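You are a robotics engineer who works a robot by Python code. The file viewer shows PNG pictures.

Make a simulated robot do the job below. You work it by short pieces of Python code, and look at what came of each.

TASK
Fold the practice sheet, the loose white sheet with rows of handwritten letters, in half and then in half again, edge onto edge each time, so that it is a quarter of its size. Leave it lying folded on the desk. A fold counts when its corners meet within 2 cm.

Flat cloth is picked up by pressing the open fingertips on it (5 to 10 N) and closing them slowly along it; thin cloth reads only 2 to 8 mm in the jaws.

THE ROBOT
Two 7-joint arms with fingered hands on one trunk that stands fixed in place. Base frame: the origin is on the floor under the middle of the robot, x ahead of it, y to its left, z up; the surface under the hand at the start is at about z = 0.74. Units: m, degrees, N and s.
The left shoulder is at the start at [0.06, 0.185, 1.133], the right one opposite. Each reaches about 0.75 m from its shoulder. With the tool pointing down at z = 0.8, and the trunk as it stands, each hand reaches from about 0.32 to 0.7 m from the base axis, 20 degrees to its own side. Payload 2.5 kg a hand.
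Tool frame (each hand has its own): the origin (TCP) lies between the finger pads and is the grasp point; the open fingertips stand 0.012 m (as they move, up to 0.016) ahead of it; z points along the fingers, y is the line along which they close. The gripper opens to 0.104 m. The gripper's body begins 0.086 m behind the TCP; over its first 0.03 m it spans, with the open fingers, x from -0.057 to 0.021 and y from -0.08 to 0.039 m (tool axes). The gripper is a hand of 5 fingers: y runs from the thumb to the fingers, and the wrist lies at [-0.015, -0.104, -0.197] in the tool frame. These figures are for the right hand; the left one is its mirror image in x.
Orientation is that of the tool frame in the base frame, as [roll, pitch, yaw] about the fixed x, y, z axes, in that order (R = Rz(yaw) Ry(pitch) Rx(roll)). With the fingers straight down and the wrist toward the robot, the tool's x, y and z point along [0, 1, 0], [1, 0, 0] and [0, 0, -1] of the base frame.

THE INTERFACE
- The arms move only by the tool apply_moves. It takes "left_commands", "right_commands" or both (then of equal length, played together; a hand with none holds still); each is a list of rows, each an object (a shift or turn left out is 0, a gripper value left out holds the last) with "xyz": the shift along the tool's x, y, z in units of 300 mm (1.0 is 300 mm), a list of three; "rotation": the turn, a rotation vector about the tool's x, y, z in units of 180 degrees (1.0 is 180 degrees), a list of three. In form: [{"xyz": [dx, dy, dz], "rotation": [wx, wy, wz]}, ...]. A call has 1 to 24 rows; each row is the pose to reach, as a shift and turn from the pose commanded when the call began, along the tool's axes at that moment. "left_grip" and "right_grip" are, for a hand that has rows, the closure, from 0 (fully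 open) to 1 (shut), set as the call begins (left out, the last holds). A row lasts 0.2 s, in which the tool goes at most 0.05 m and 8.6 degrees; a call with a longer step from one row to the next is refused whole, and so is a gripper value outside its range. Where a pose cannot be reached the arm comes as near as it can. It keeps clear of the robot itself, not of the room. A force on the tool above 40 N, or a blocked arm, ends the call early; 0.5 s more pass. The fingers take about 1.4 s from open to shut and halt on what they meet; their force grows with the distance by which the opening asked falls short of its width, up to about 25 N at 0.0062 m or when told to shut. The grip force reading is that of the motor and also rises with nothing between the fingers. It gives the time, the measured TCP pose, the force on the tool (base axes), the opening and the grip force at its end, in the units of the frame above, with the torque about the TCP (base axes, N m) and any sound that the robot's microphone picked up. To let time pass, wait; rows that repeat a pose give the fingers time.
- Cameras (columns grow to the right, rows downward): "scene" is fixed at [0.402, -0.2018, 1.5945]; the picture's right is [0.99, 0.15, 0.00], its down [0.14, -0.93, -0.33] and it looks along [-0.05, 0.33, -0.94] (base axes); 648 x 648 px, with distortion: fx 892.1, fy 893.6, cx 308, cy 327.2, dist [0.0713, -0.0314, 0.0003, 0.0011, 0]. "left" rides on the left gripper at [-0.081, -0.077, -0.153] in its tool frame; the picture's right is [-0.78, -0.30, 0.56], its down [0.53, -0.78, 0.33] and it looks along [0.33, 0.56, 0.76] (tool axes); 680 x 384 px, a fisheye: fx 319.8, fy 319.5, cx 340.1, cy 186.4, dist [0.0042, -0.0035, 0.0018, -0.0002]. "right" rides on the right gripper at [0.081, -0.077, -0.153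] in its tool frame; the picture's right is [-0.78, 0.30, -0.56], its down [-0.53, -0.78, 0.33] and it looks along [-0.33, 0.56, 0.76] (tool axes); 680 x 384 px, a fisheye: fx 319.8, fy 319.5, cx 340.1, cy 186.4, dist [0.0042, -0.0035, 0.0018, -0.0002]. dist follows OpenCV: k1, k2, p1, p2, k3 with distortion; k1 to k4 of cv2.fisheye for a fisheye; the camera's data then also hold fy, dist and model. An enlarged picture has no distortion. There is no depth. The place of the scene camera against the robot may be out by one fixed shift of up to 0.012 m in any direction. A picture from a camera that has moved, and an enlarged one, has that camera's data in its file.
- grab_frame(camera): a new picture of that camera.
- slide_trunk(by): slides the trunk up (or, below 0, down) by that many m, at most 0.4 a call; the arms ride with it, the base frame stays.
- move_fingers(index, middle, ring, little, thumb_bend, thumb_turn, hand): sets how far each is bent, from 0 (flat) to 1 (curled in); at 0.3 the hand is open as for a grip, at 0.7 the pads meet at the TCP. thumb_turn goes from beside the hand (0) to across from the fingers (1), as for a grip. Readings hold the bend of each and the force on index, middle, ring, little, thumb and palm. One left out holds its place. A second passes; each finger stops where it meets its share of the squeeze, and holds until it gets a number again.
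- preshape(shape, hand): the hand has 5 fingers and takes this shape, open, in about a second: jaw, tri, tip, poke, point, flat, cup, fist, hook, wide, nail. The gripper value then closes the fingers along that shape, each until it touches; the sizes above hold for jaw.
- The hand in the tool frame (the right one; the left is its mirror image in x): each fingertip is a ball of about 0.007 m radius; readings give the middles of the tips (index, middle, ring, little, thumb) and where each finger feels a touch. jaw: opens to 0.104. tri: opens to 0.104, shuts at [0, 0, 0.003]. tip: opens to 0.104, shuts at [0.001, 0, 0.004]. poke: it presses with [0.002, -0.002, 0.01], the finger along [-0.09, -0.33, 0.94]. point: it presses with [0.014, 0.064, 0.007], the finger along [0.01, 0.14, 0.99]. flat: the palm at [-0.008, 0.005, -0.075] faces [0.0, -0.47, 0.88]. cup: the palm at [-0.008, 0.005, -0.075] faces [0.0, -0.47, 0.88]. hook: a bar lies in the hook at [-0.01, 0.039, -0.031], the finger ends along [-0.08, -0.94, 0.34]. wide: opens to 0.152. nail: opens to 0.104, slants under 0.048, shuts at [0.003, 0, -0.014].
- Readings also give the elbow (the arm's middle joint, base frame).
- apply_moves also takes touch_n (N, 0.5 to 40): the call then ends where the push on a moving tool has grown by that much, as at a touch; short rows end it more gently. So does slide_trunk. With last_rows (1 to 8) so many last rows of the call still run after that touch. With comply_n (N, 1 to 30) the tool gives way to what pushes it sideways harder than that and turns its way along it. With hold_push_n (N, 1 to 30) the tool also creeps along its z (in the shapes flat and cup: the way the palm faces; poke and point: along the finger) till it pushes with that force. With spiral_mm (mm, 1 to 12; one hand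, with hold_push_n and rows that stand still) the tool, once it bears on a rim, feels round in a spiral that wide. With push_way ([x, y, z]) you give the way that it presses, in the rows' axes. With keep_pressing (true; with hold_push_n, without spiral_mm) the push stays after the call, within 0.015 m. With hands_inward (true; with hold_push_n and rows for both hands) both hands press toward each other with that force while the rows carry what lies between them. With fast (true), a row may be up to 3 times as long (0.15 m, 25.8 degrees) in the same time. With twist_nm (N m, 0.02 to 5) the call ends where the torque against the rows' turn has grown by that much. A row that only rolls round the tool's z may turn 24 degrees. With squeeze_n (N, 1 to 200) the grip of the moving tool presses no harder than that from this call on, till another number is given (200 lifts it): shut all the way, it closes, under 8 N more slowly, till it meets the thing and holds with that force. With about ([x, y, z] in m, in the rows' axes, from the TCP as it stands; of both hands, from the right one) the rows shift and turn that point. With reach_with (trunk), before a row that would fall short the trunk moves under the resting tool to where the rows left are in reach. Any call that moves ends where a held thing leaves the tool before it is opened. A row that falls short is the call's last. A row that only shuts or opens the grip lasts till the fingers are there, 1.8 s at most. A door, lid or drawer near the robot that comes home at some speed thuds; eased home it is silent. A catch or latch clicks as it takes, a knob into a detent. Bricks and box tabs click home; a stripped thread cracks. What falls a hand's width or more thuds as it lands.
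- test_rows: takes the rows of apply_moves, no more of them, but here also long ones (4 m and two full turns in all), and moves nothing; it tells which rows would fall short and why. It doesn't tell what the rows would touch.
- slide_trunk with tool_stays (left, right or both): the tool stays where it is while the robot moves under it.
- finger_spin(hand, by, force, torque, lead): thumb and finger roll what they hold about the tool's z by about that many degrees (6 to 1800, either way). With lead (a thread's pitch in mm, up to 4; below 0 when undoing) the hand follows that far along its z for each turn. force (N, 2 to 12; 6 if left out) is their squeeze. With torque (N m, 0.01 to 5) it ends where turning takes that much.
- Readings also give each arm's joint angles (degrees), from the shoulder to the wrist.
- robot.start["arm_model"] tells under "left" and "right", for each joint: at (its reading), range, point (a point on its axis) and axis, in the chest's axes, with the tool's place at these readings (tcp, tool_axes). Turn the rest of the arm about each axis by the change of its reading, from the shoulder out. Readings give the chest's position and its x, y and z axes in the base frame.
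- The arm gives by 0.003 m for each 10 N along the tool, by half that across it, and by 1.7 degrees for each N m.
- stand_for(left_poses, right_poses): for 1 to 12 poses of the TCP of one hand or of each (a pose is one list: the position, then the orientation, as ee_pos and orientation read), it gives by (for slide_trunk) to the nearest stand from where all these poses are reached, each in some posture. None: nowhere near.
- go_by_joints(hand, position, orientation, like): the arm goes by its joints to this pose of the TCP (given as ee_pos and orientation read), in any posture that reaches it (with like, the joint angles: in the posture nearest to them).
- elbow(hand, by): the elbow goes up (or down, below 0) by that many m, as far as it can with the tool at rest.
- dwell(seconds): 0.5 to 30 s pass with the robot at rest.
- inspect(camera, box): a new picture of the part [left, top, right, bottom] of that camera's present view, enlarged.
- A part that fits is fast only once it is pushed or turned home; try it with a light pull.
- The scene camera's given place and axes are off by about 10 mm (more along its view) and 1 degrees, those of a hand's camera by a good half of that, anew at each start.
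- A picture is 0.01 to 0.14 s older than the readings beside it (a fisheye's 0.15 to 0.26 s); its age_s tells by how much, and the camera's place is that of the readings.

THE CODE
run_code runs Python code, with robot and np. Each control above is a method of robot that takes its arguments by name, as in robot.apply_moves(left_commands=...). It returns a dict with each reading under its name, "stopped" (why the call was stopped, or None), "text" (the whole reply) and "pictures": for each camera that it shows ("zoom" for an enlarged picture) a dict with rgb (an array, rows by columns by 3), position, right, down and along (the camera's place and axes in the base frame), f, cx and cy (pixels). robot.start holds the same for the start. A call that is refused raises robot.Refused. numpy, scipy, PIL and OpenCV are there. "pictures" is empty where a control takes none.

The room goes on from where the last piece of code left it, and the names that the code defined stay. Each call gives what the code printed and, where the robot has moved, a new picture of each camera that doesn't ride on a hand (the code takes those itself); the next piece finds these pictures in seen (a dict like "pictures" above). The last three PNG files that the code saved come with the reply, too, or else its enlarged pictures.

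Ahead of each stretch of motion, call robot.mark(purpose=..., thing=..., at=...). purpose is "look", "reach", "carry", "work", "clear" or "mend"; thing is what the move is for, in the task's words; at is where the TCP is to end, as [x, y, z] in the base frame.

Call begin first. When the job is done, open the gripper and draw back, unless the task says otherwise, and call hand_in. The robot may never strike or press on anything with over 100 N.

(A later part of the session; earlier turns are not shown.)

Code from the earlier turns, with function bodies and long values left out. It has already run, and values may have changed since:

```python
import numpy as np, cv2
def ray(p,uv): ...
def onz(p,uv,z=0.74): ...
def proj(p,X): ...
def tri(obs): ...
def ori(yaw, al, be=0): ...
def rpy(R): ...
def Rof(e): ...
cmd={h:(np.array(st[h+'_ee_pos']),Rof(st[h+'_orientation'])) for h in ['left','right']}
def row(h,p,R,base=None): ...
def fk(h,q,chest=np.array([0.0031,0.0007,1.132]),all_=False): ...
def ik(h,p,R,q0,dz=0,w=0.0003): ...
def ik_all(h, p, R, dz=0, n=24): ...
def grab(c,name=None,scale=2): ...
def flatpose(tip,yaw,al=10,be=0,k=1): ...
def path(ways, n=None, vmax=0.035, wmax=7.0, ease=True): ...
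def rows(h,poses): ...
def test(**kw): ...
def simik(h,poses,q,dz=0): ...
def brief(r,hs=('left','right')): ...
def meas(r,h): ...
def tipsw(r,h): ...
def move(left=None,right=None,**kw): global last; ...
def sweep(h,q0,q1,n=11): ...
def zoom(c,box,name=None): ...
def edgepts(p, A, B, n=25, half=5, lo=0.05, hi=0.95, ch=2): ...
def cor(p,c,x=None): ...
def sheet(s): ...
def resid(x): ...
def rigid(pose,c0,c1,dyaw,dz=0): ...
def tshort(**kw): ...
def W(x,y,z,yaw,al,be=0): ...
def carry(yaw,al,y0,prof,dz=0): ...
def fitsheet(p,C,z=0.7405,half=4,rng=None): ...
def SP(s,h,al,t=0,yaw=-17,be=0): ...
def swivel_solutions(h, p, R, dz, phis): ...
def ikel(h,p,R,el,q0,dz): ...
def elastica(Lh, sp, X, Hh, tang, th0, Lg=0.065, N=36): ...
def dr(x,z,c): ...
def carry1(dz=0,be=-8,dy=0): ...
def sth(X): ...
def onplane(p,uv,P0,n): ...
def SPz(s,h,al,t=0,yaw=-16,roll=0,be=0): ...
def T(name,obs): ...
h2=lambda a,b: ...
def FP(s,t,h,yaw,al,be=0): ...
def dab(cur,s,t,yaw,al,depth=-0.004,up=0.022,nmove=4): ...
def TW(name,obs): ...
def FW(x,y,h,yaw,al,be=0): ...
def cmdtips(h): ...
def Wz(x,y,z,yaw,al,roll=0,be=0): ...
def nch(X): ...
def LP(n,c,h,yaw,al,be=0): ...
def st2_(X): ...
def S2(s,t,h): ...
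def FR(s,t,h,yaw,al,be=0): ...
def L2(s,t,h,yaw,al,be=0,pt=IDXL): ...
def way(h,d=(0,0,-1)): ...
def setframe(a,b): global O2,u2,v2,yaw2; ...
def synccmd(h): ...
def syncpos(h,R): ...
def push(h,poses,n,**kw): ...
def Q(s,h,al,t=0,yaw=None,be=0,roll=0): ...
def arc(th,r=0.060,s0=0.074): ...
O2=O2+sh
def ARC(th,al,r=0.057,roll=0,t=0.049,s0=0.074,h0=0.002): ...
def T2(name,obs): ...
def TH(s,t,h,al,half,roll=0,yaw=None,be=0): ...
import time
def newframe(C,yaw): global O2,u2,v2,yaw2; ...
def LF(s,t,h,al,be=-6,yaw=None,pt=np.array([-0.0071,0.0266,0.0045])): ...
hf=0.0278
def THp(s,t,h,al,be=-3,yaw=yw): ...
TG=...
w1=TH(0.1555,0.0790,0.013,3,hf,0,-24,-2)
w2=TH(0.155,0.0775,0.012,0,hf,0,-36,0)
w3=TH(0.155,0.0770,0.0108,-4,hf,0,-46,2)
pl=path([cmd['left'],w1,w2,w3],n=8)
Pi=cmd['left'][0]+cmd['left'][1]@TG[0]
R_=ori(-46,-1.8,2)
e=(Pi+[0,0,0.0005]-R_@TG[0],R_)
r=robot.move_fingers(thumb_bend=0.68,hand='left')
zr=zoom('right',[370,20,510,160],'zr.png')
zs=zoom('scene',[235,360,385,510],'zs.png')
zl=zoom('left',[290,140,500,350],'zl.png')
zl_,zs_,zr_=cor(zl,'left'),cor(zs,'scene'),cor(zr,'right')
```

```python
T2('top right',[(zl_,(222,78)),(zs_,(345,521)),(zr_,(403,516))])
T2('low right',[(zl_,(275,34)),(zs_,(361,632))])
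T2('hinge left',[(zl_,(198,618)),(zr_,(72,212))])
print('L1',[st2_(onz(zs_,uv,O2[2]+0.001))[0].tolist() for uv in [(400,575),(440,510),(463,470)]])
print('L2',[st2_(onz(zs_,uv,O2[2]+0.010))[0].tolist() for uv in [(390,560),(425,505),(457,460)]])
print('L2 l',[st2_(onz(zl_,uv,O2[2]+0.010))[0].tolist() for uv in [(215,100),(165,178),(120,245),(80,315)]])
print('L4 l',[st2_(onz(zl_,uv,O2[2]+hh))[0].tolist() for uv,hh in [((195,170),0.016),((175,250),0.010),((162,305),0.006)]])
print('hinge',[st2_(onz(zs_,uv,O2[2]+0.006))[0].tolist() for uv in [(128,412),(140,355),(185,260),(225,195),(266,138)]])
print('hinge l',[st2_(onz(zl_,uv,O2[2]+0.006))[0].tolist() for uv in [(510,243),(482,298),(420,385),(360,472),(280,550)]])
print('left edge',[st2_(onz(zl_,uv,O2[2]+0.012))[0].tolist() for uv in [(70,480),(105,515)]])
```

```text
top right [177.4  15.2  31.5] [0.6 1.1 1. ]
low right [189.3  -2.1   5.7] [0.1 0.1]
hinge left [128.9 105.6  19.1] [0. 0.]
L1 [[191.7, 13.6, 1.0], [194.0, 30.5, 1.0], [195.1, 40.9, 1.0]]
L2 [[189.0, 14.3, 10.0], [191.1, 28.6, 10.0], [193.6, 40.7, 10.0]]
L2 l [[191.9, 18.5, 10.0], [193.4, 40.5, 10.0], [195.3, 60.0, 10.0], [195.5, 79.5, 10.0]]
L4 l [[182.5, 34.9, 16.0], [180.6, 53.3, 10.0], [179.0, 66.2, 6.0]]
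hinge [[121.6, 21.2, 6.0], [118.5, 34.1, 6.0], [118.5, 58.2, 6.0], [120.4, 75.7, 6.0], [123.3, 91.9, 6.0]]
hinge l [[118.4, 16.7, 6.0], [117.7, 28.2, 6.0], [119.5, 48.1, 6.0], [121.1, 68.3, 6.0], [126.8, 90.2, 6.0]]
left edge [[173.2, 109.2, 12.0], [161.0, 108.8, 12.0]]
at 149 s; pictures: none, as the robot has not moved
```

```python
R_=ori(-46,1.5,2);e=(Pi+[0,0,0.0000]-R_@TG[0],R_)
r=move(left=[e,e]);cmd['left']=e
r=robot.move_fingers(thumb_bend=0.74,hand='left');last=r;brief(r)
print(r['left_bend'],r['left_fingertips']);print(st2_(tipsw(r,'left')))
time.sleep(0.5)
zl=zoom('left',[290,140,500,350],'zl.png')
zr=zoom('right',[370,20,510,160],'zr.png'); zs=zoom('scene',[235,360,385,510],'zs.png')
```

```text
t 149.6 stopped None
left [0.3791, -0.0111, 0.753] [178.5, -2.3, 43.8] F [-1.9, 2.4, 9.5] T [0.08, 0.09, 0.02] w 0.0255 g 0.1 ff [0.0, 0.0, 0.0, 0.0, 0.3, 0.0] q [55.3, 29.4, -103.0, 99.9, 17.4, -42.1, 55.5]
right [0.2417, -0.1133, 0.6963] [162.1, 0.5, 138.9] F [0.8, 1.6, 14.6] T [0.93, -1.06, 0.05] w 0.0 g 0.0 ff [0.0, 0.1, 0.0, 0.1, 0.0, 0.0] q [-32.4, 34.9, -19.6, 102.9, -94.0, 18.9, 100.2]
["left joints allow a turn about the tool's z of: [40.0, -110.0]", 'chest position: [0.0005, 0.0002, 1.1949]']
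t 150.6 stopped None
left [0.3798, -0.0106, 0.7512] [178.4, -2.1, 43.9] F [-1.6, 1.2, 5.3] T [-0.04, -0.04, 0.01] w 0.0165 g 1.8 ff [3.1, 0.0, 0.0, 0.0, 0.0, 0.0] q [55.1, 29.5, -103.0, 99.8, 17.1, -41.8, 55.6]
right [0.242, -0.1134, 0.6961] [162.2, 0.5, 138.9] F [1.9, 2.0, 14.5] T [0.89, -0.93, 0.01] w 0.0 g 0.1 ff [0.0, 0.1, 0.1, 0.0, 0.1, 0.0] q [-32.4, 34.9, -19.6, 103.0, -94.1, 18.9, 100.4]
['chest position: [0.001, 0.0, 1.1948]']
[0.53, 0.54, 0.54, 0.54, 0.74, 1.0] [[-0.0064, 0.029, 0.004], [0.0106, 0.0284, 0.0046], [0.0275, 0.0283, 0.0007], [0.0424, 0.0306, -0.0118], [-0.0017, -0.0022, 0.0004]]
[[200.   44.2   8.6]
 [208.2  59.1   8.6]
 [216.6  73.6  13.1]
 [225.6  85.   26.2]
 [175.5  64.1  11.5]]
at 151 s; pictures: scene, zl.png, zr.png, zs.png
```

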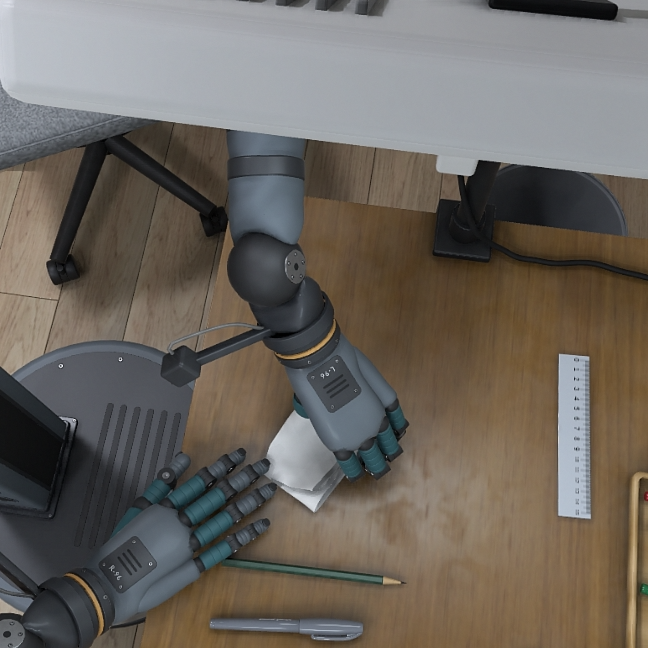

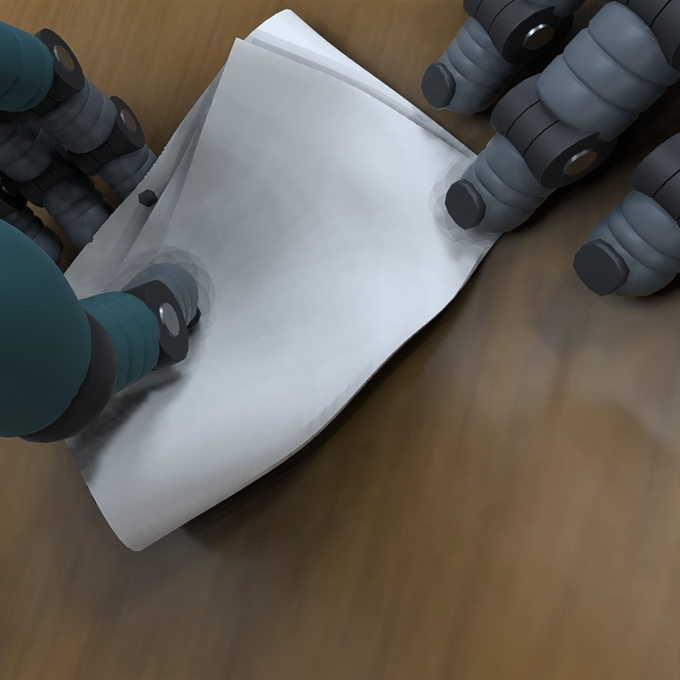

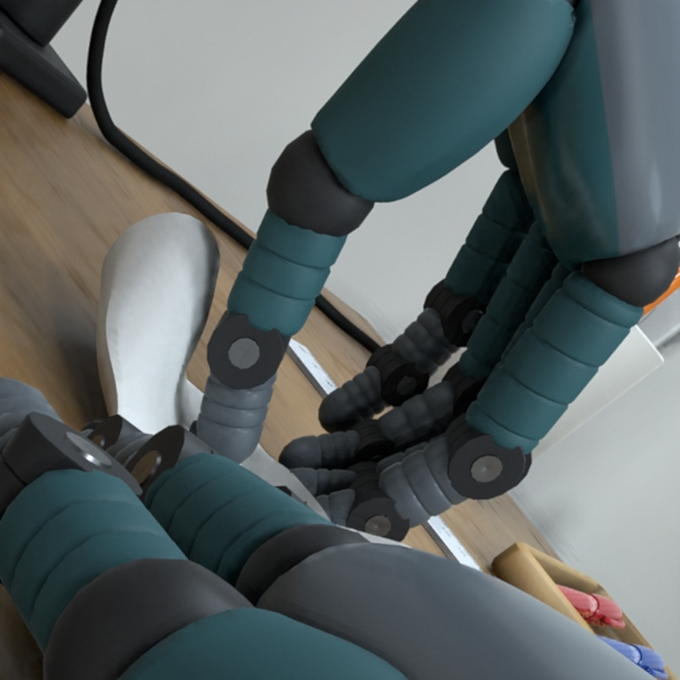

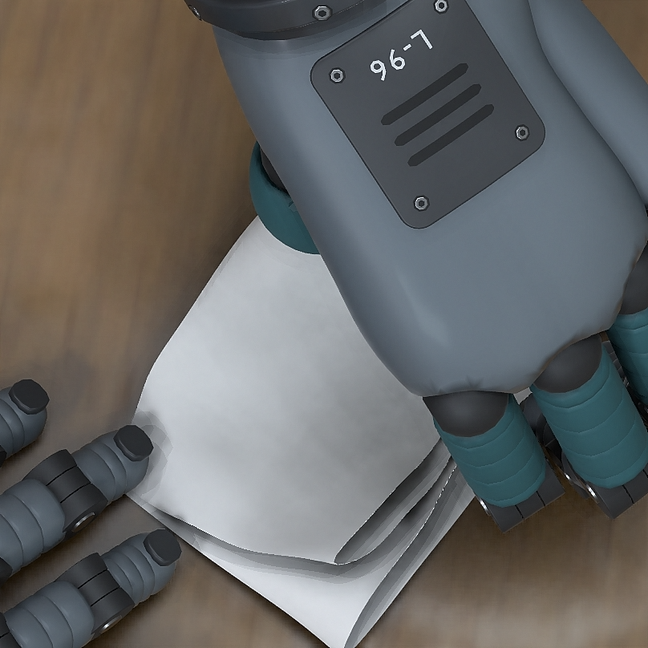

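```python
zl2=zoom('left',[305,170,375,240],'zl2.png');zs2=zoom('scene',[290,440,370,520],'zs2.png');zr2=zoom('right',[400,85,470,155],'zr2.png')
zl_,zs_,zr_=cor(zl,'left'),cor(zs,'scene'),cor(zr,'right')
T2('top right',[(zl_,(236,38)),(zs_,(335,563))])
print(st2_(onz(zl_,(289,9),O2[2]+0.004)))
print(proj(cor(zl2,'left'),tipsw(last,'left')))
print('L2 l',[st2_(onz(zl_,uv,O2[2]+0.010))[0].tolist() for uv in [(215,75),(160,155),(95,238),(64,275)]])
```

```text
top right [179.6   5.1  29.2] [0.8 0.8]
[[191.4 -11.9   4. ]]
[[ 302.2117  336.6686]
 [ 155.6442  447.0302]
 [ -17.5983  534.5854]
 [-246.9777  563.8291]
 [ 347.7855  683.0179]]
L2 l [[196.0, 10.9, 10.0], [198.3, 34.1, 10.0], [203.0, 59.8, 10.0], [205.7, 71.8, 10.0]]
at 151 s; pictures: zl2.png, zs2.png, zr2.png
```

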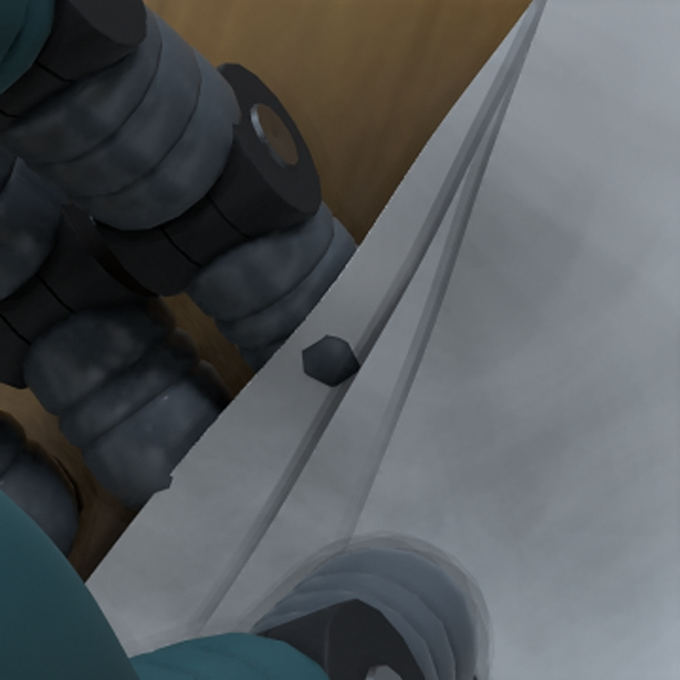

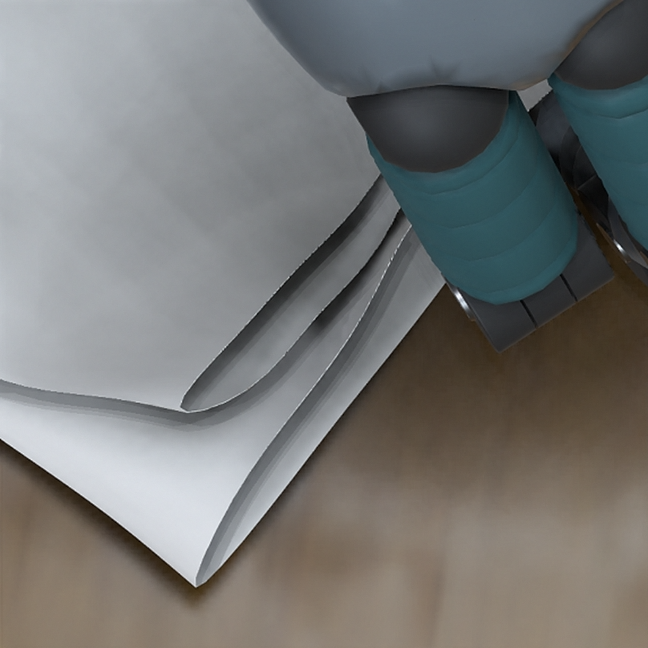

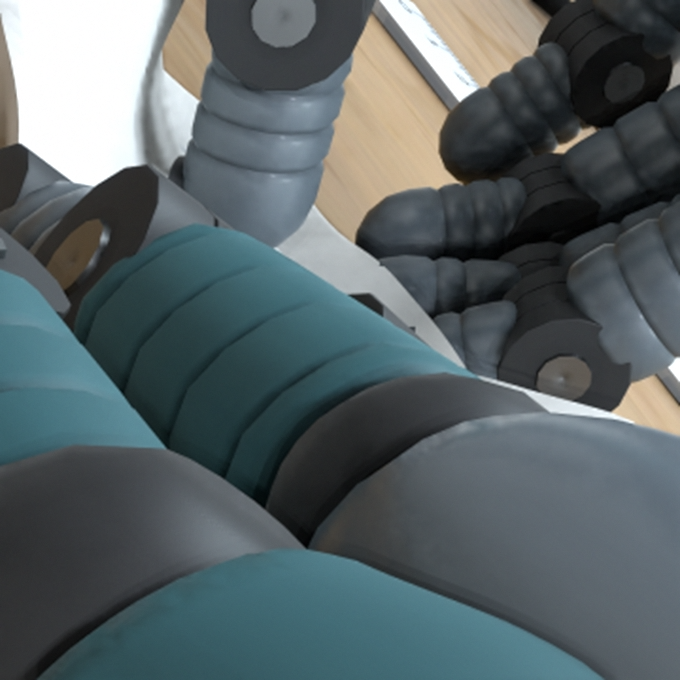

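```python
syncpos('right',cmd['right'][1])
robot.mark(purpose='mend',thing='practice sheet',at=list(map(float,cmd['right'][0])))
r=push('right',[cmd['right']]*6,7,keep_pressing=True)
R_=ori(-46,-13,2);e=(Pi+[0,0,-0.0002]-R_@TG[0],R_)
pl=path([cmd['left'],e],n=3)
r=move(left=pl);cmd['left']=e
print(st2_(tipsw(r,'left')));print(st2_(tipsw(r,'right')))
time.sleep(0.4)
zl=zoom('left',[290,140,500,350],'zl.png')
zr=zoom('right',[370,20,510,160],'zr.png'); zs=zoom('scene',[235,370,385,520],'zs.png')
```

```text
t 152.6 stopped None
left [0.3806, -0.0122, 0.7503] [178.2, -1.9, 43.9] F [-0.8, -0.6, 5.6] T [-0.1, -0.09, 0.01] w 0.0147 g 2.5 ff [4.6, 0.1, 0.0, 0.1, 0.0, 0.0] q [55.0, 29.6, -102.9, 99.9, 16.8, -41.7, 55.8]
right [0.2411, -0.1145, 0.6991] [163.1, 0.3, 139.0] F [2.6, 1.9, 10.3] T [0.53, -0.61, 0.0] w 0.0 g 0.1 ff [0.0, 0.1, 0.1, 0.0, 0.0, 0.0] q [-33.2, 35.3, -18.9, 104.8, -99.6, 19.5, 106.3]
["right joints allow a turn about the tool's z of: [40.0, -260.0]", 'chest position: [0.0015, 0.0003, 1.1939]']
t 153.7 stopped None
left [0.3814, -0.0145, 0.7579] [-167.6, -2.2, 44.1] F [1.1, -0.4, 4.1] T [-0.13, -0.08, 0.03] w 0.0148 g 1.7 ff [4.4, 0.0, 0.1, 0.0, 0.1, 0.0] q [64.5, 20.7, -106.2, 93.5, 42.1, -50.7, 46.0]
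right [0.2397, -0.1156, 0.7019] [163.3, 0.2, 138.9] F [2.0, 2.0, 8.6] T [0.45, -0.48, 0.03] w 0.0 g 0.1 ff [0.1, 0.1, 0.0, 0.0, 0.1, 0.0] q [-33.6, 35.4, -18.6, 105.5, -101.0, 19.7, 107.6]
["left joints allow a turn about the tool's z of: [20.0, -100.0]", 'chest position: [0.0017, -0.0008, 1.1946]']
[[201.4  42.3   8.6]
 [209.4  57.    8.5]
 [218.5  71.   13. ]
 [230.1  80.9  25.3]
 [177.1  57.7  18.4]]
[[ 97.    7.7  13. ]
 [120.8   6.9   8.5]
 [138.6 -11.   15.1]
 [146.7 -42.9  20.2]
 [ 52.5 -19.7  23.7]]
at 154 s; pictures: scene, zl.png, zr.png, zs.png
```

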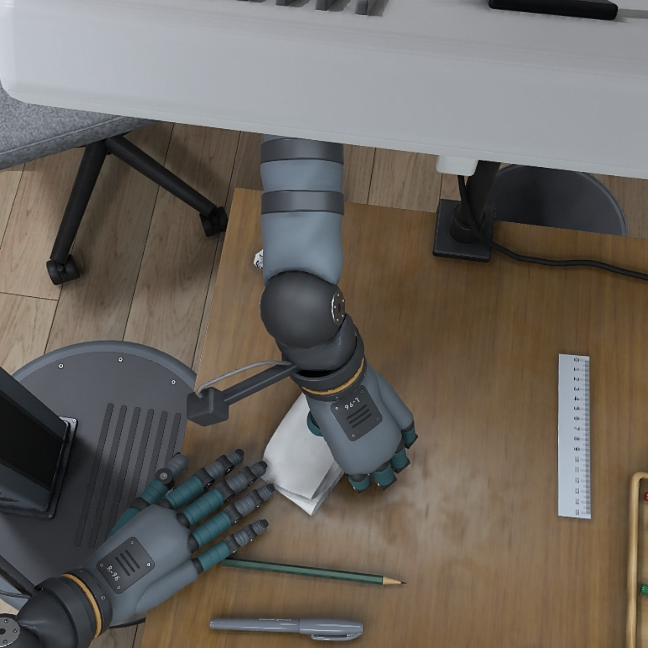

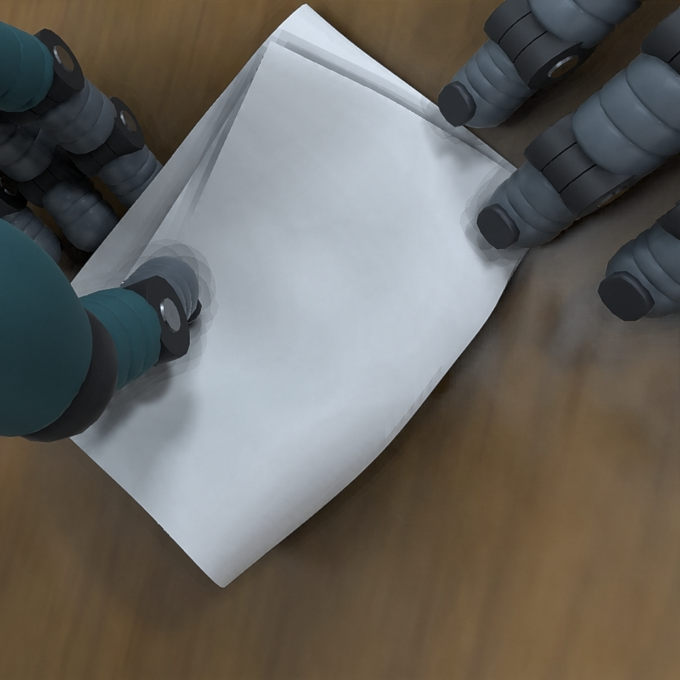

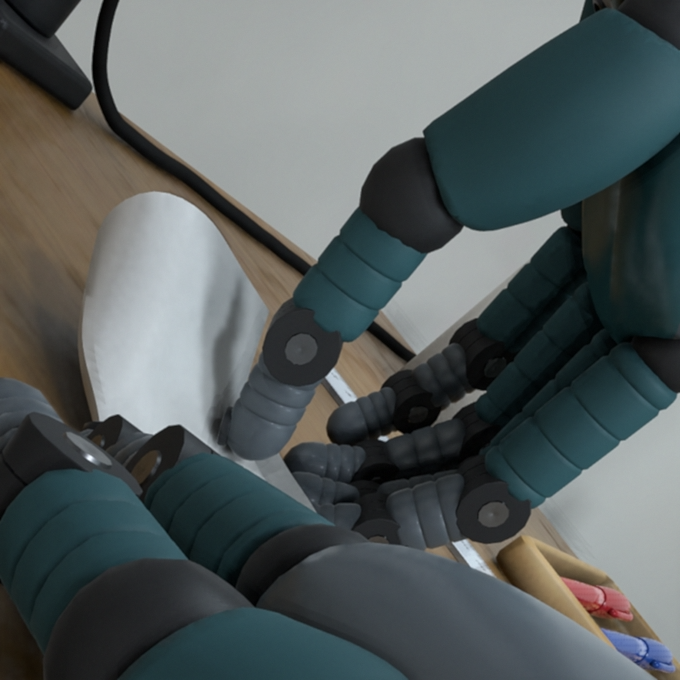

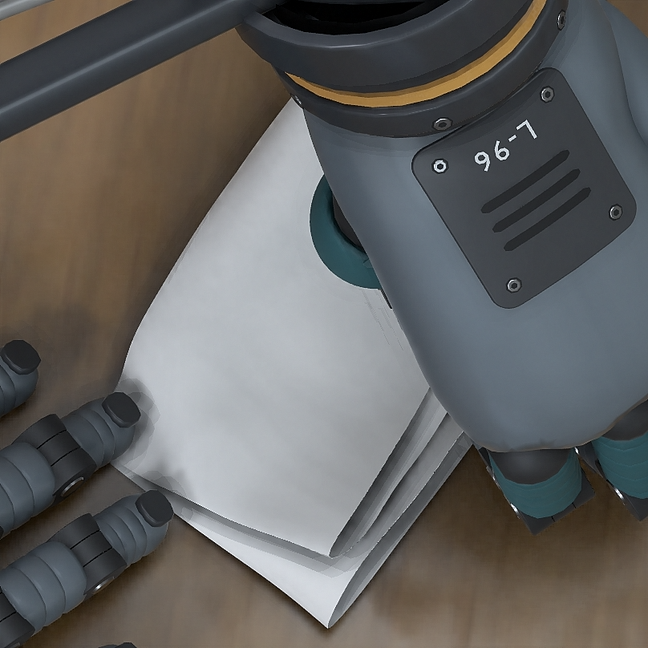

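```python
zl_,zs_,zr_=cor(zl,'left'),cor(zs,'scene'),cor(zr,'right')
T2('top right',[(zl_,(271,41)),(zs_,(332,556))]);T2('low right',[(zl_,(306,3)),(zs_,(328,629))]);T2('hinge left',[(zl_,(224,587)),(zr_,(108,215))])
print('L1',[st2_(onz(zs_,uv,O2[2]+0.001))[0].tolist() for uv in [(400,535),(472,448)]])
print('L4 l',[st2_(onz(zl_,uv,O2[2]+hh))[0].tolist() for uv,hh in [((215,165),0.016),((185,235),0.012)]],[st2_(onz(zs_,uv,O2[2]+0.013))[0].tolist() for uv in [(385,465),(428,390)]])
robot.mark(purpose='mend',thing='practice sheet',at=list(map(float,cmd['left'][0])))
r=robot.move_fingers(thumb_bend=0.56,hand='left');last=r;brief(r)
time.sleep(0.5);print(st2_(tipsw(r,'left')),r['left_fingertips'])
zl=zoom('left',[290,140,500,350],'zl.png')
zr=zoom('right',[370,20,510,160],'zr.png'); zs=zoom('scene',[235,370,385,520],'zs.png')
```

```text
top right [181.6  -0.5  20.5] [0.3 0.3]
low right [186.1 -12.9   4.3] [0.1 0.1]
hinge left [133.2  99.2  26.3] [0.4 0.4]
L1 [[192.0, 13.0, 1.0], [198.8, 37.4, 1.0]]
L4 l [[182.2, 29.2, 16.0], [182.8, 47.3, 12.0]] [[183.6, 23.8, 13.0], [185.5, 43.0, 13.0]]
t 155.1 stopped None
left [0.3809, -0.0142, 0.7581] [-167.2, -2.0, 44.1] F [2.6, -0.4, 5.4] T [-0.12, -0.08, 0.04] w 0.0402 g 2.0 ff [3.8, 0.0, 0.1, 0.0, 0.0, 0.1] q [64.6, 20.6, -106.2, 93.3, 42.8, -50.7, 45.6]
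right [0.2389, -0.1173, 0.6995] [163.7, 0.3, 139.1] F [-1.2, -0.1, 7.2] T [0.5, -0.57, -0.02] w 0.0 g 0.1 ff [0.1, 0.1, 0.0, 0.0, 0.0, 0.0] q [-33.6, 35.4, -18.6, 105.2, -101.3, 19.9, 107.9]
['chest position: [0.0015, -0.001, 1.1947]']
[[200.8  42.5   8.6]
 [208.8  57.1   8.5]
 [217.9  71.2  12.9]
 [229.6  81.1  25.1]
 [158.5  74.3  21.6]] [[-0.0061, 0.0288, 0.0038], [0.0106, 0.0284, 0.0046], [0.0275, 0.0283, 0.0007], [0.0424, 0.0306, -0.0118], [0.0003, -0.0253, 0.003]]
at 155 s; pictures: scene, zl.png, zr.png, zs.png
```

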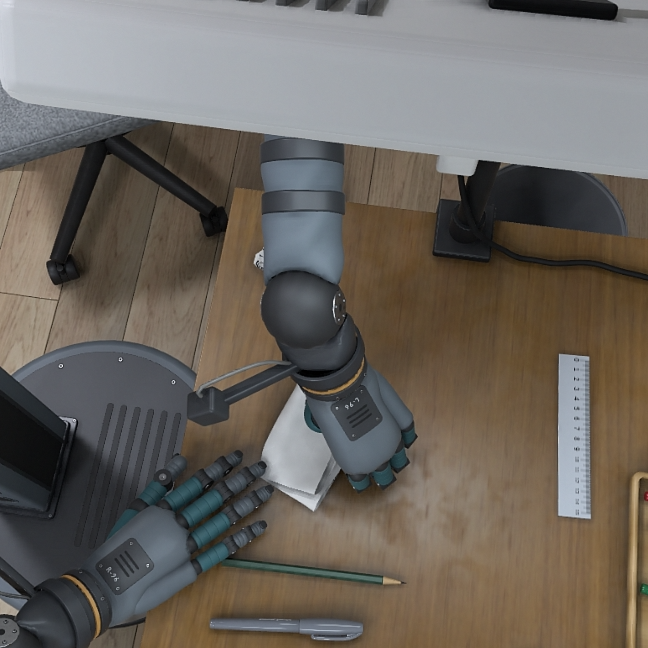

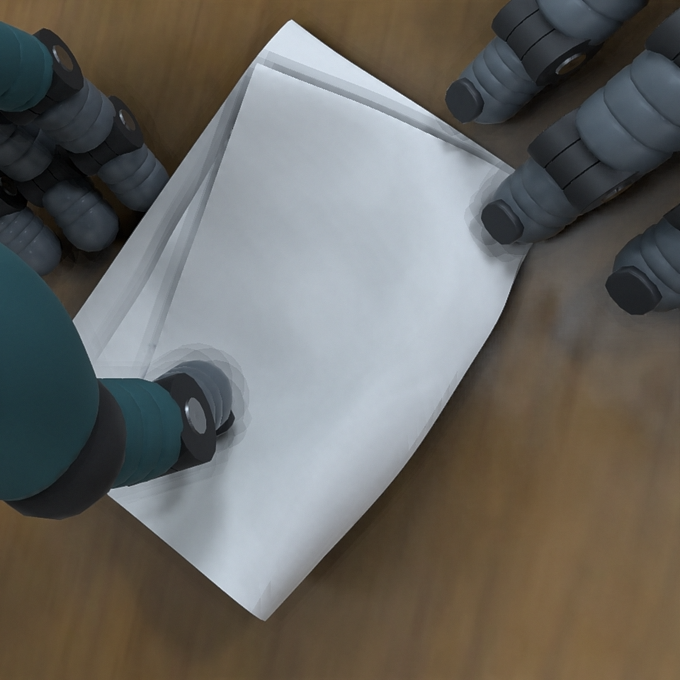

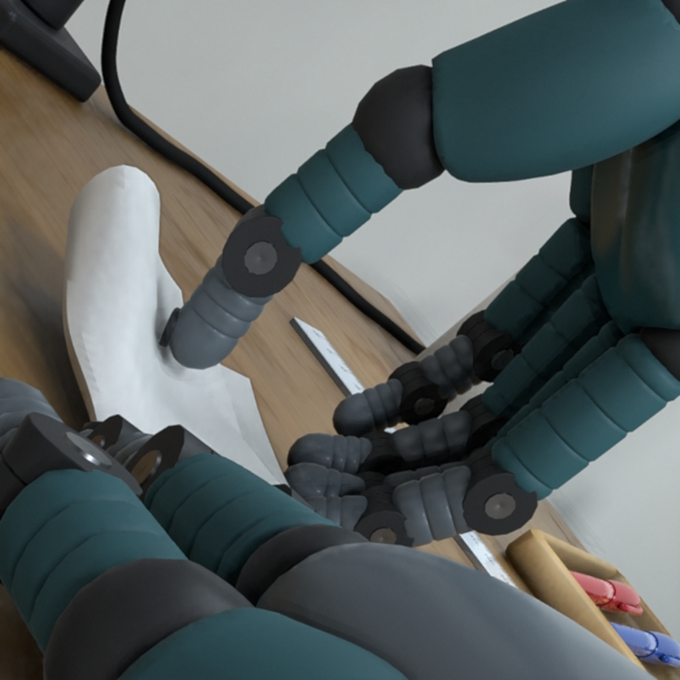

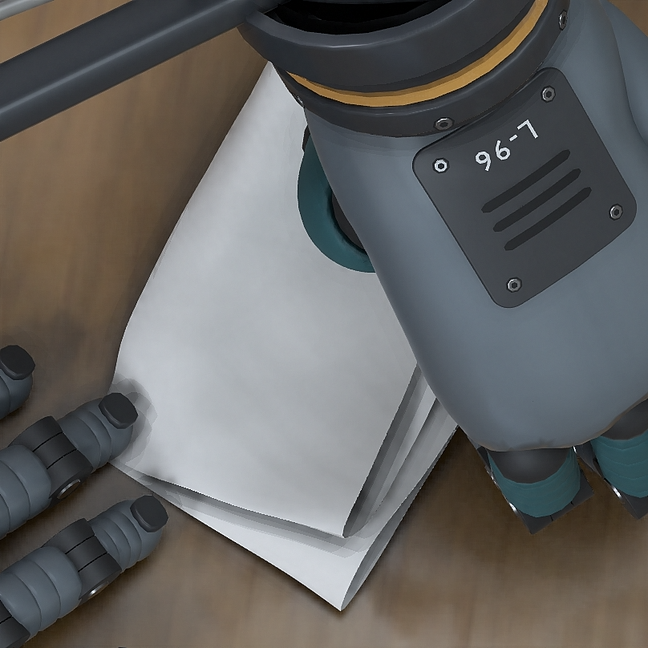

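```python
P0,R0_=cmd['left'];fw=R0_[:,1].copy();fw[2]=0;fw/=np.linalg.norm(fw)
w1=(P0+fw*0.009+[0,0,0.006],R0_);w2=(P0+fw*0.016+[0,0,0.040],ori(-42,-10,1));w3=TH(0.150,0.050,0.112,0,0.0253,0,-30,-2)
pl=path([cmd['left'],w1,w2,w3],n=9)
print(tshort(left=pl))
TL=np.array(last['left_fingertips'])
for P,R in pl: print(st2_(P+TL@R.T)[[0,2,4]].tolist())
robot.mark(purpose='clear',thing='practice sheet',at=list(map(float,w3[0])))
r=move(left=pl)
if r['stopped']: syncpos('left',meas(r,'left')[1])
print(st2_(tipsw(r,'left')));print(st2_(tipsw(r,'right')))
time.sleep(0.5)
l6=grab('left','ll.png')
zr=zoom('right',[370,10,510,150],'zr.png'); zs=zoom('scene',[235,370,385,520],'zs.png')
```

```text
every row is in reach
[[208.4, 38.6, 11.5], [225.6, 67.3, 15.9], [166.2, 70.5, 24.7]]
[[212.2, 37.0, 23.5], [229.0, 66.0, 27.6], [169.4, 68.4, 36.0]]
[[215.2, 36.4, 40.1], [230.9, 66.0, 43.9], [171.2, 66.5, 51.2]]
[[216.6, 35.7, 55.3], [230.8, 66.1, 58.8], [171.0, 64.2, 64.5]]
[[216.1, 34.8, 69.7], [229.0, 65.8, 72.9], [169.1, 61.4, 77.0]]
[[214.0, 33.6, 83.1], [225.4, 65.2, 85.9], [165.7, 58.4, 88.4]]
[[210.3, 32.4, 94.7], [220.4, 64.5, 97.2], [161.0, 55.4, 98.2]]
[[205.7, 31.3, 104.1], [214.7, 63.8, 106.4], [155.6, 52.6, 106.0]]
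[[200.8, 30.4, 111.4], [208.8, 63.1, 113.3], [150.1, 50.3, 112.0]]
t 156.2 stopped stopped in row 3 (left hand): the held thing left the tool; the commanded pose is now the measured one
left [0.3877, -0.02, 0.7648] [-167.1, -2.0, 44.3] F [0.3, 0.2, 0.3] T [0.0, -0.03, 0.02] w 0.0399 g 0.1 ff [0.0, 0.1, 0.0, 0.0, 0.0, 0.0] q [65.3, 19.5, -105.1, 92.3, 44.4, -51.6, 44.5]
right [0.2386, -0.1176, 0.6992] [163.6, 0.3, 139.1] F [-0.9, -1.6, 6.8] T [0.49, -0.51, 0.0] w 0.0 g 0.0 ff [0.0, 0.0, 0.1, 0.0, 0.0, 0.0] q [-33.6, 35.5, -18.7, 105.1, -100.7, 19.7, 107.3]
["left joints allow a turn about the tool's z of: [80.0, -100.0]", 'chest position: [0.0015, -0.0013, 1.1946]', 'stopped in row 3 (left hand): the held thing left the tool; the commanded pose is now the measured one']
[[208.9  38.7  15.3]
 [216.9  53.5  15.2]
 [226.   67.5  19.6]
 [237.6  77.5  31.7]
 [166.6  70.4  28.3]]
[[ 96.2   5.9   9.8]
 [122.    5.7   8. ]
 [137.9 -12.7  12. ]
 [146.1 -44.5  17.3]
 [ 51.8 -21.6  20.7]]
at 156 s; pictures: scene, ll.png, zr.png, zs.png
```

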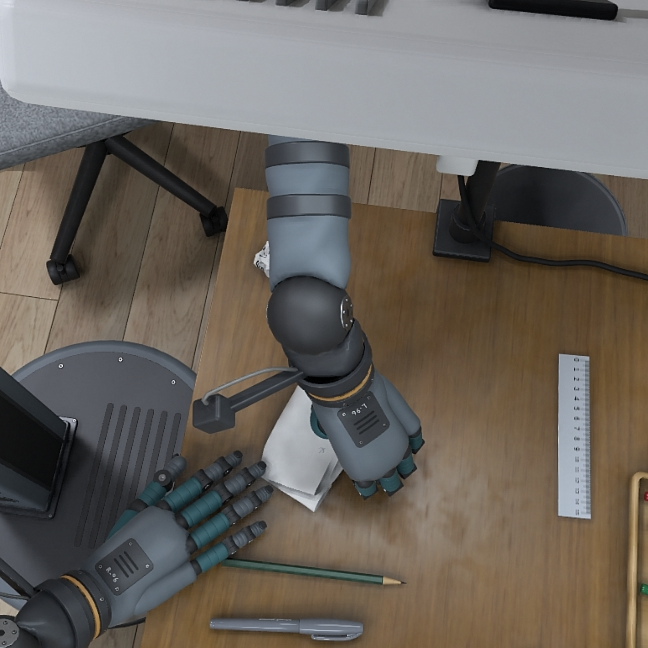

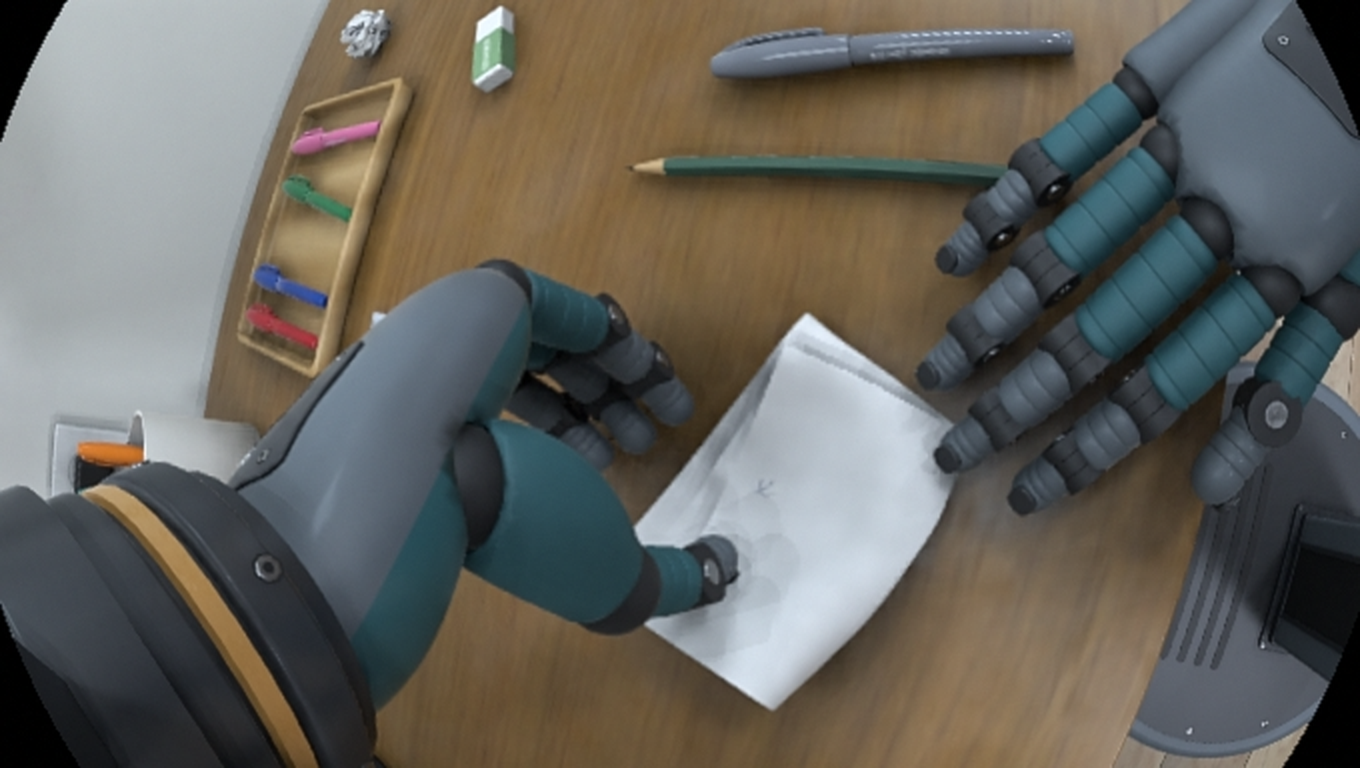

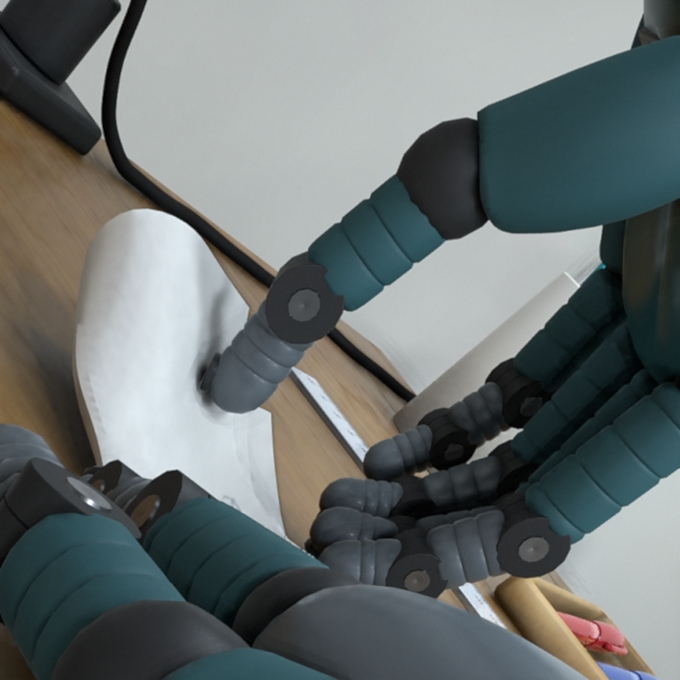

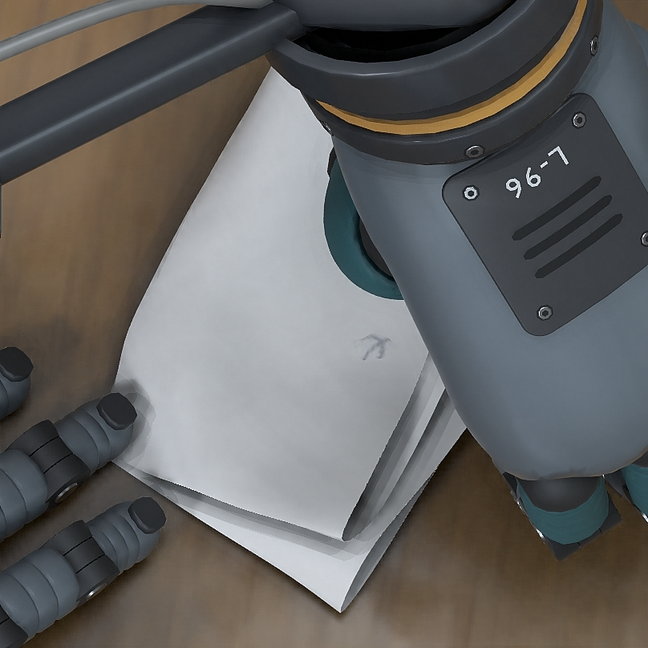

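```python
pl=path([cmd['left'],w2,w3],n=7)
r=move(left=pl)
if r['stopped']: syncpos('left',meas(r,'left')[1])
print(st2_(tipsw(r,'left')));print(st2_(tipsw(r,'right')))
time.sleep(0.5)
l6=grab('left','ll.png')
zr=zoom('right',[370,10,510,150],'zr.png'); zs=zoom('scene',[235,370,385,520],'zs.png')
```

```text
t 158.4 stopped None
left [0.3701, -0.0309, 0.8534] [180.0, 1.9, 59.7] F [-0.4, 0.2, 0.4] T [0.0, 0.0, 0.01] w 0.0399 g 0.1 ff [0.1, 0.0, 0.1, 0.0, 0.0, 0.0] q [64.4, 28.3, -97.1, 117.4, 26.7, -67.0, 71.3]
right [0.239, -0.1164, 0.6976] [163.9, 0.3, 138.9] F [-0.8, -0.7, 6.3] T [0.47, -0.47, -0.04] w 0.0 g 0.1 ff [0.1, 0.0, 0.1, 0.1, 0.0, 0.1] q [-33.3, 34.9, -18.9, 104.5, -101.4, 19.7, 107.4]
["left joints allow a turn about the tool's z of: [40.0, -120.0]", 'chest position: [0.0016, -0.0007, 1.196]']
[[200.5  28.8 110.6]
 [204.4  45.  109.3]
 [208.7  61.5 112.6]
 [214.8  75.7 124.6]
 [149.8  49.  111.2]]
[[ 96.7   7.3   7.8]
 [121.7   7.4   7.9]
 [138.3 -11.4   9.9]
 [146.5 -43.3  15.4]
 [ 52.2 -20.   18.9]]
at 159 s; pictures: scene, ll.png, zr.png, zs.png
```

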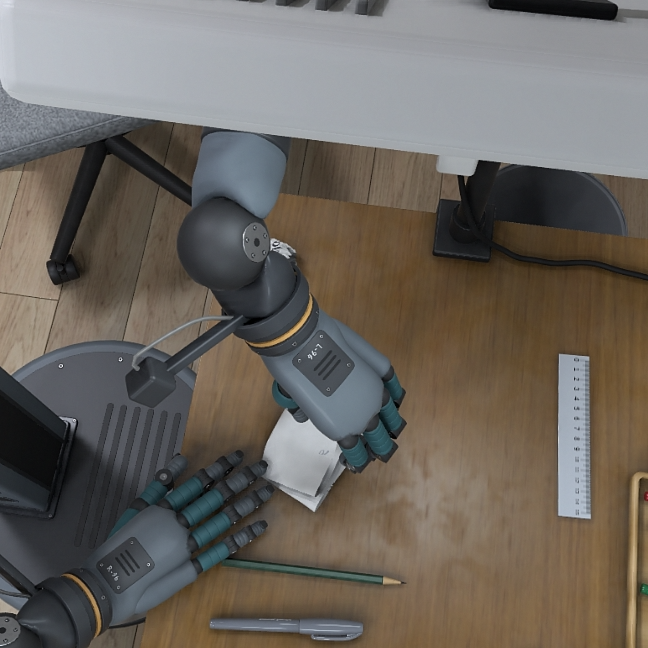

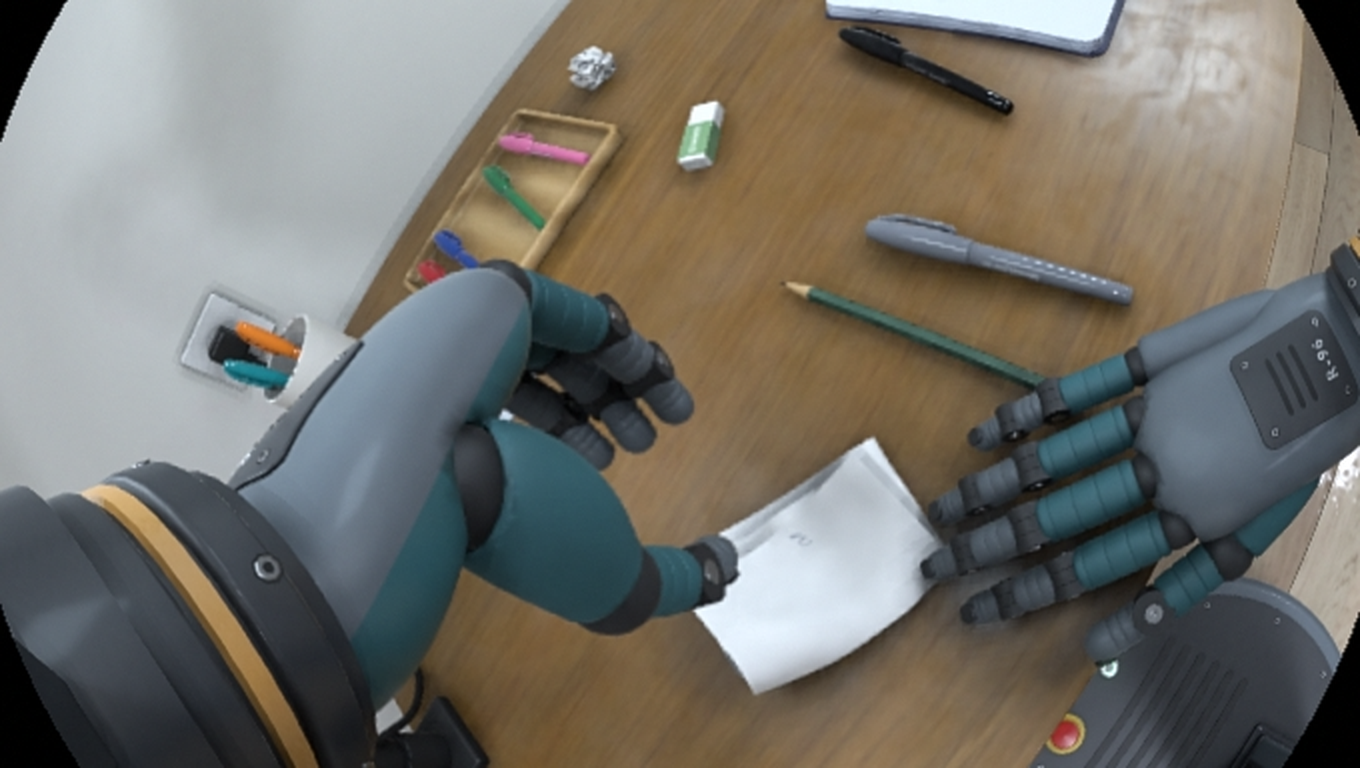

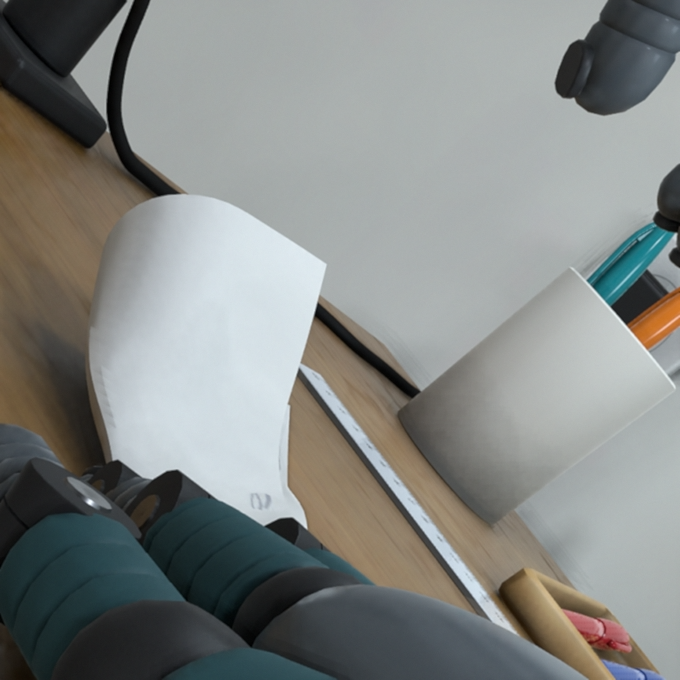

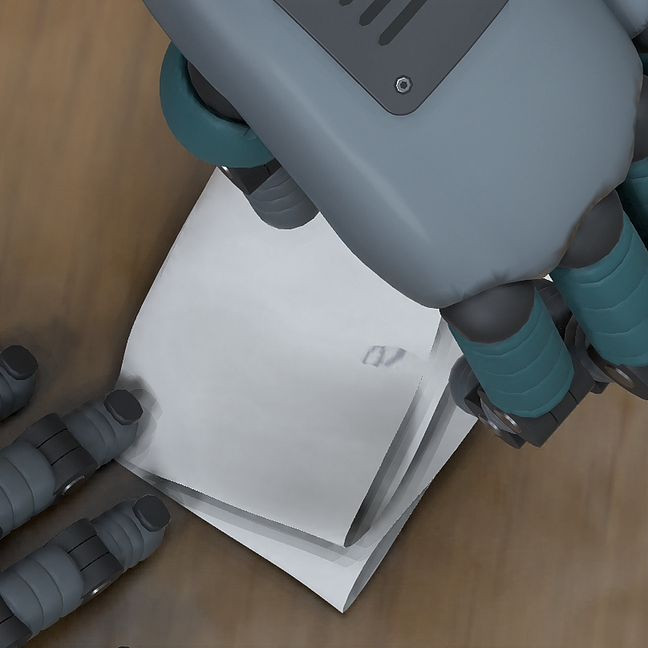

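```python
zl=zoom('left',[340,210,480,350],'zl.png');zs2=zoom('scene',[300,430,345,475],'zs2.png')
zl_,zs_,zr_=cor(zl,'left'),cor(zs,'scene'),cor(zr,'right')
```

```text
at 159 s; pictures: zl.png, zs2.png
```

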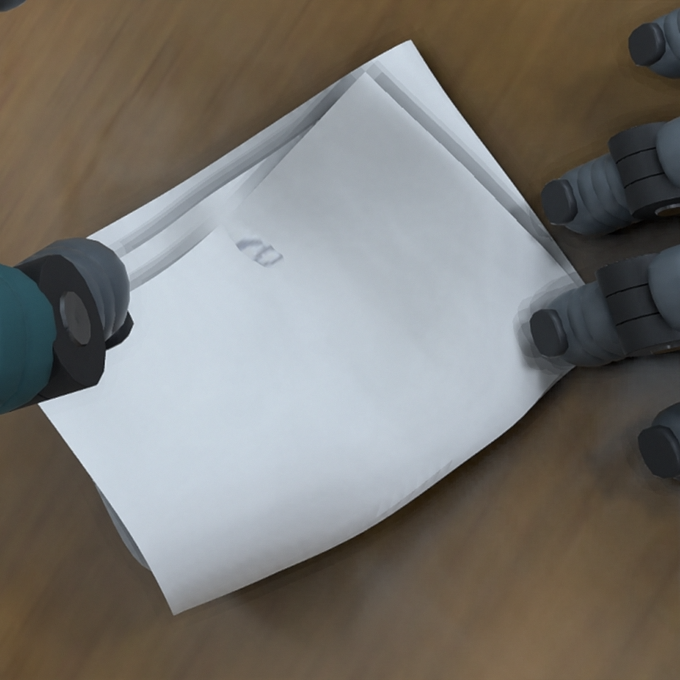

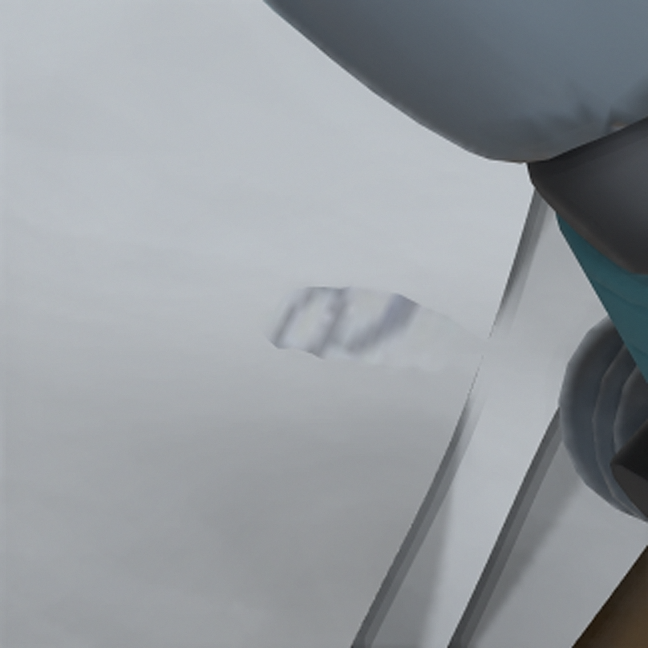

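```python
T2('top right',[(zl_,(365,72)),(zs_,(347,547))]);A=T2('low right',[(zl_,(411,40)),(zs_,(343,613))]);T2('hinge left',[(zl_,(174,614)),(zr_,(112,228))])
print('L1',[st2_(onz(zs_,uv,O2[2]+0.001))[0].tolist() for uv in [(343,613),(410,517),(476,423)]])
print('right edge',[st2_(onz(zs_,uv,O2[2]+0.002))[0].tolist() for uv in [(115,460),(230,538),(343,613)]],[st2_(onz(zl_,uv,O2[2]+0.002))[0].tolist() for uv in [(585,285),(500,165),(411,40)]])
print('hinge',[st2_(onz(zs_,uv,O2[2]+hh))[0].tolist() for uv,hh in [((115,388),.002),((130,335),.004),((165,255),.008),((215,170),.015)]])
print('hinge l',[st2_(onz(zl_,uv,O2[2]+hh))[0].tolist() for uv,hh in [((578,368),.002),((520,420),.004),((450,472),.006),((370,530),.010),((270,578),.017)]])
print('L4 edge',[st2_(onz(zl_,uv,O2[2]+hh))[0].tolist() for uv,hh in [((222,228),.008),((135,287),.018),((38,403),.035)]])
print('L3 edge',[st2_(onz(zl_,uv,O2[2]+hh))[0].tolist() for uv,hh in [((220,185),.008),((125,255),.008)]])
print('L2 edge',[st2_(onz(zl_,uv,O2[2]+hh))[0].tolist() for uv,hh in [((220,160),.006),((92,236),.004)]])
print(proj(zl_,tipsw(last,'right')))
```

```text
top right [183.7   2.1  19.7] [0.9 0.9]
low right [187.6  -9.2   5.7] [0.8 0.8]
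hinge left [127.8  97.7  28.5] [0.6 0.6]
L1 [[187.5, -7.8, 1.0], [192.4, 17.6, 1.0], [197.4, 42.9, 1.0]]
right edge [[127.2, 2.1, 2.0], [157.9, -3.2, 2.0], [187.6, -7.9, 2.0]] [[129.1, 0.3, 2.0], [156.4, -4.5, 2.0], [188.9, -10.0, 2.0]]
hinge [[120.2, 16.8, 2.0], [118.4, 28.8, 4.0], [118.4, 47.9, 8.0], [121.5, 68.9, 15.0]]
hinge l [[119.2, 12.2, 2.0], [118.7, 26.9, 4.0], [119.5, 43.4, 6.0], [120.4, 61.9, 10.0], [124.3, 81.6, 17.0]]
L4 edge [[184.8, 48.6, 8.0], [184.6, 69.9, 18.0], [173.7, 96.1, 35.0]]
L3 edge [[192.4, 42.9, 8.0], [195.9, 70.6, 8.0]]
L2 edge [[197.6, 39.6, 6.0], [206.9, 75.7, 4.0]]
[[ 691.8807  453.9905]
 [ 581.2487  337.5353]
 [ 586.3381  201.4244]
 [ 675.0583   50.1753]
 [1083.7387  599.7696]]
at 159 s; pictures: none, as the robot has not moved
```

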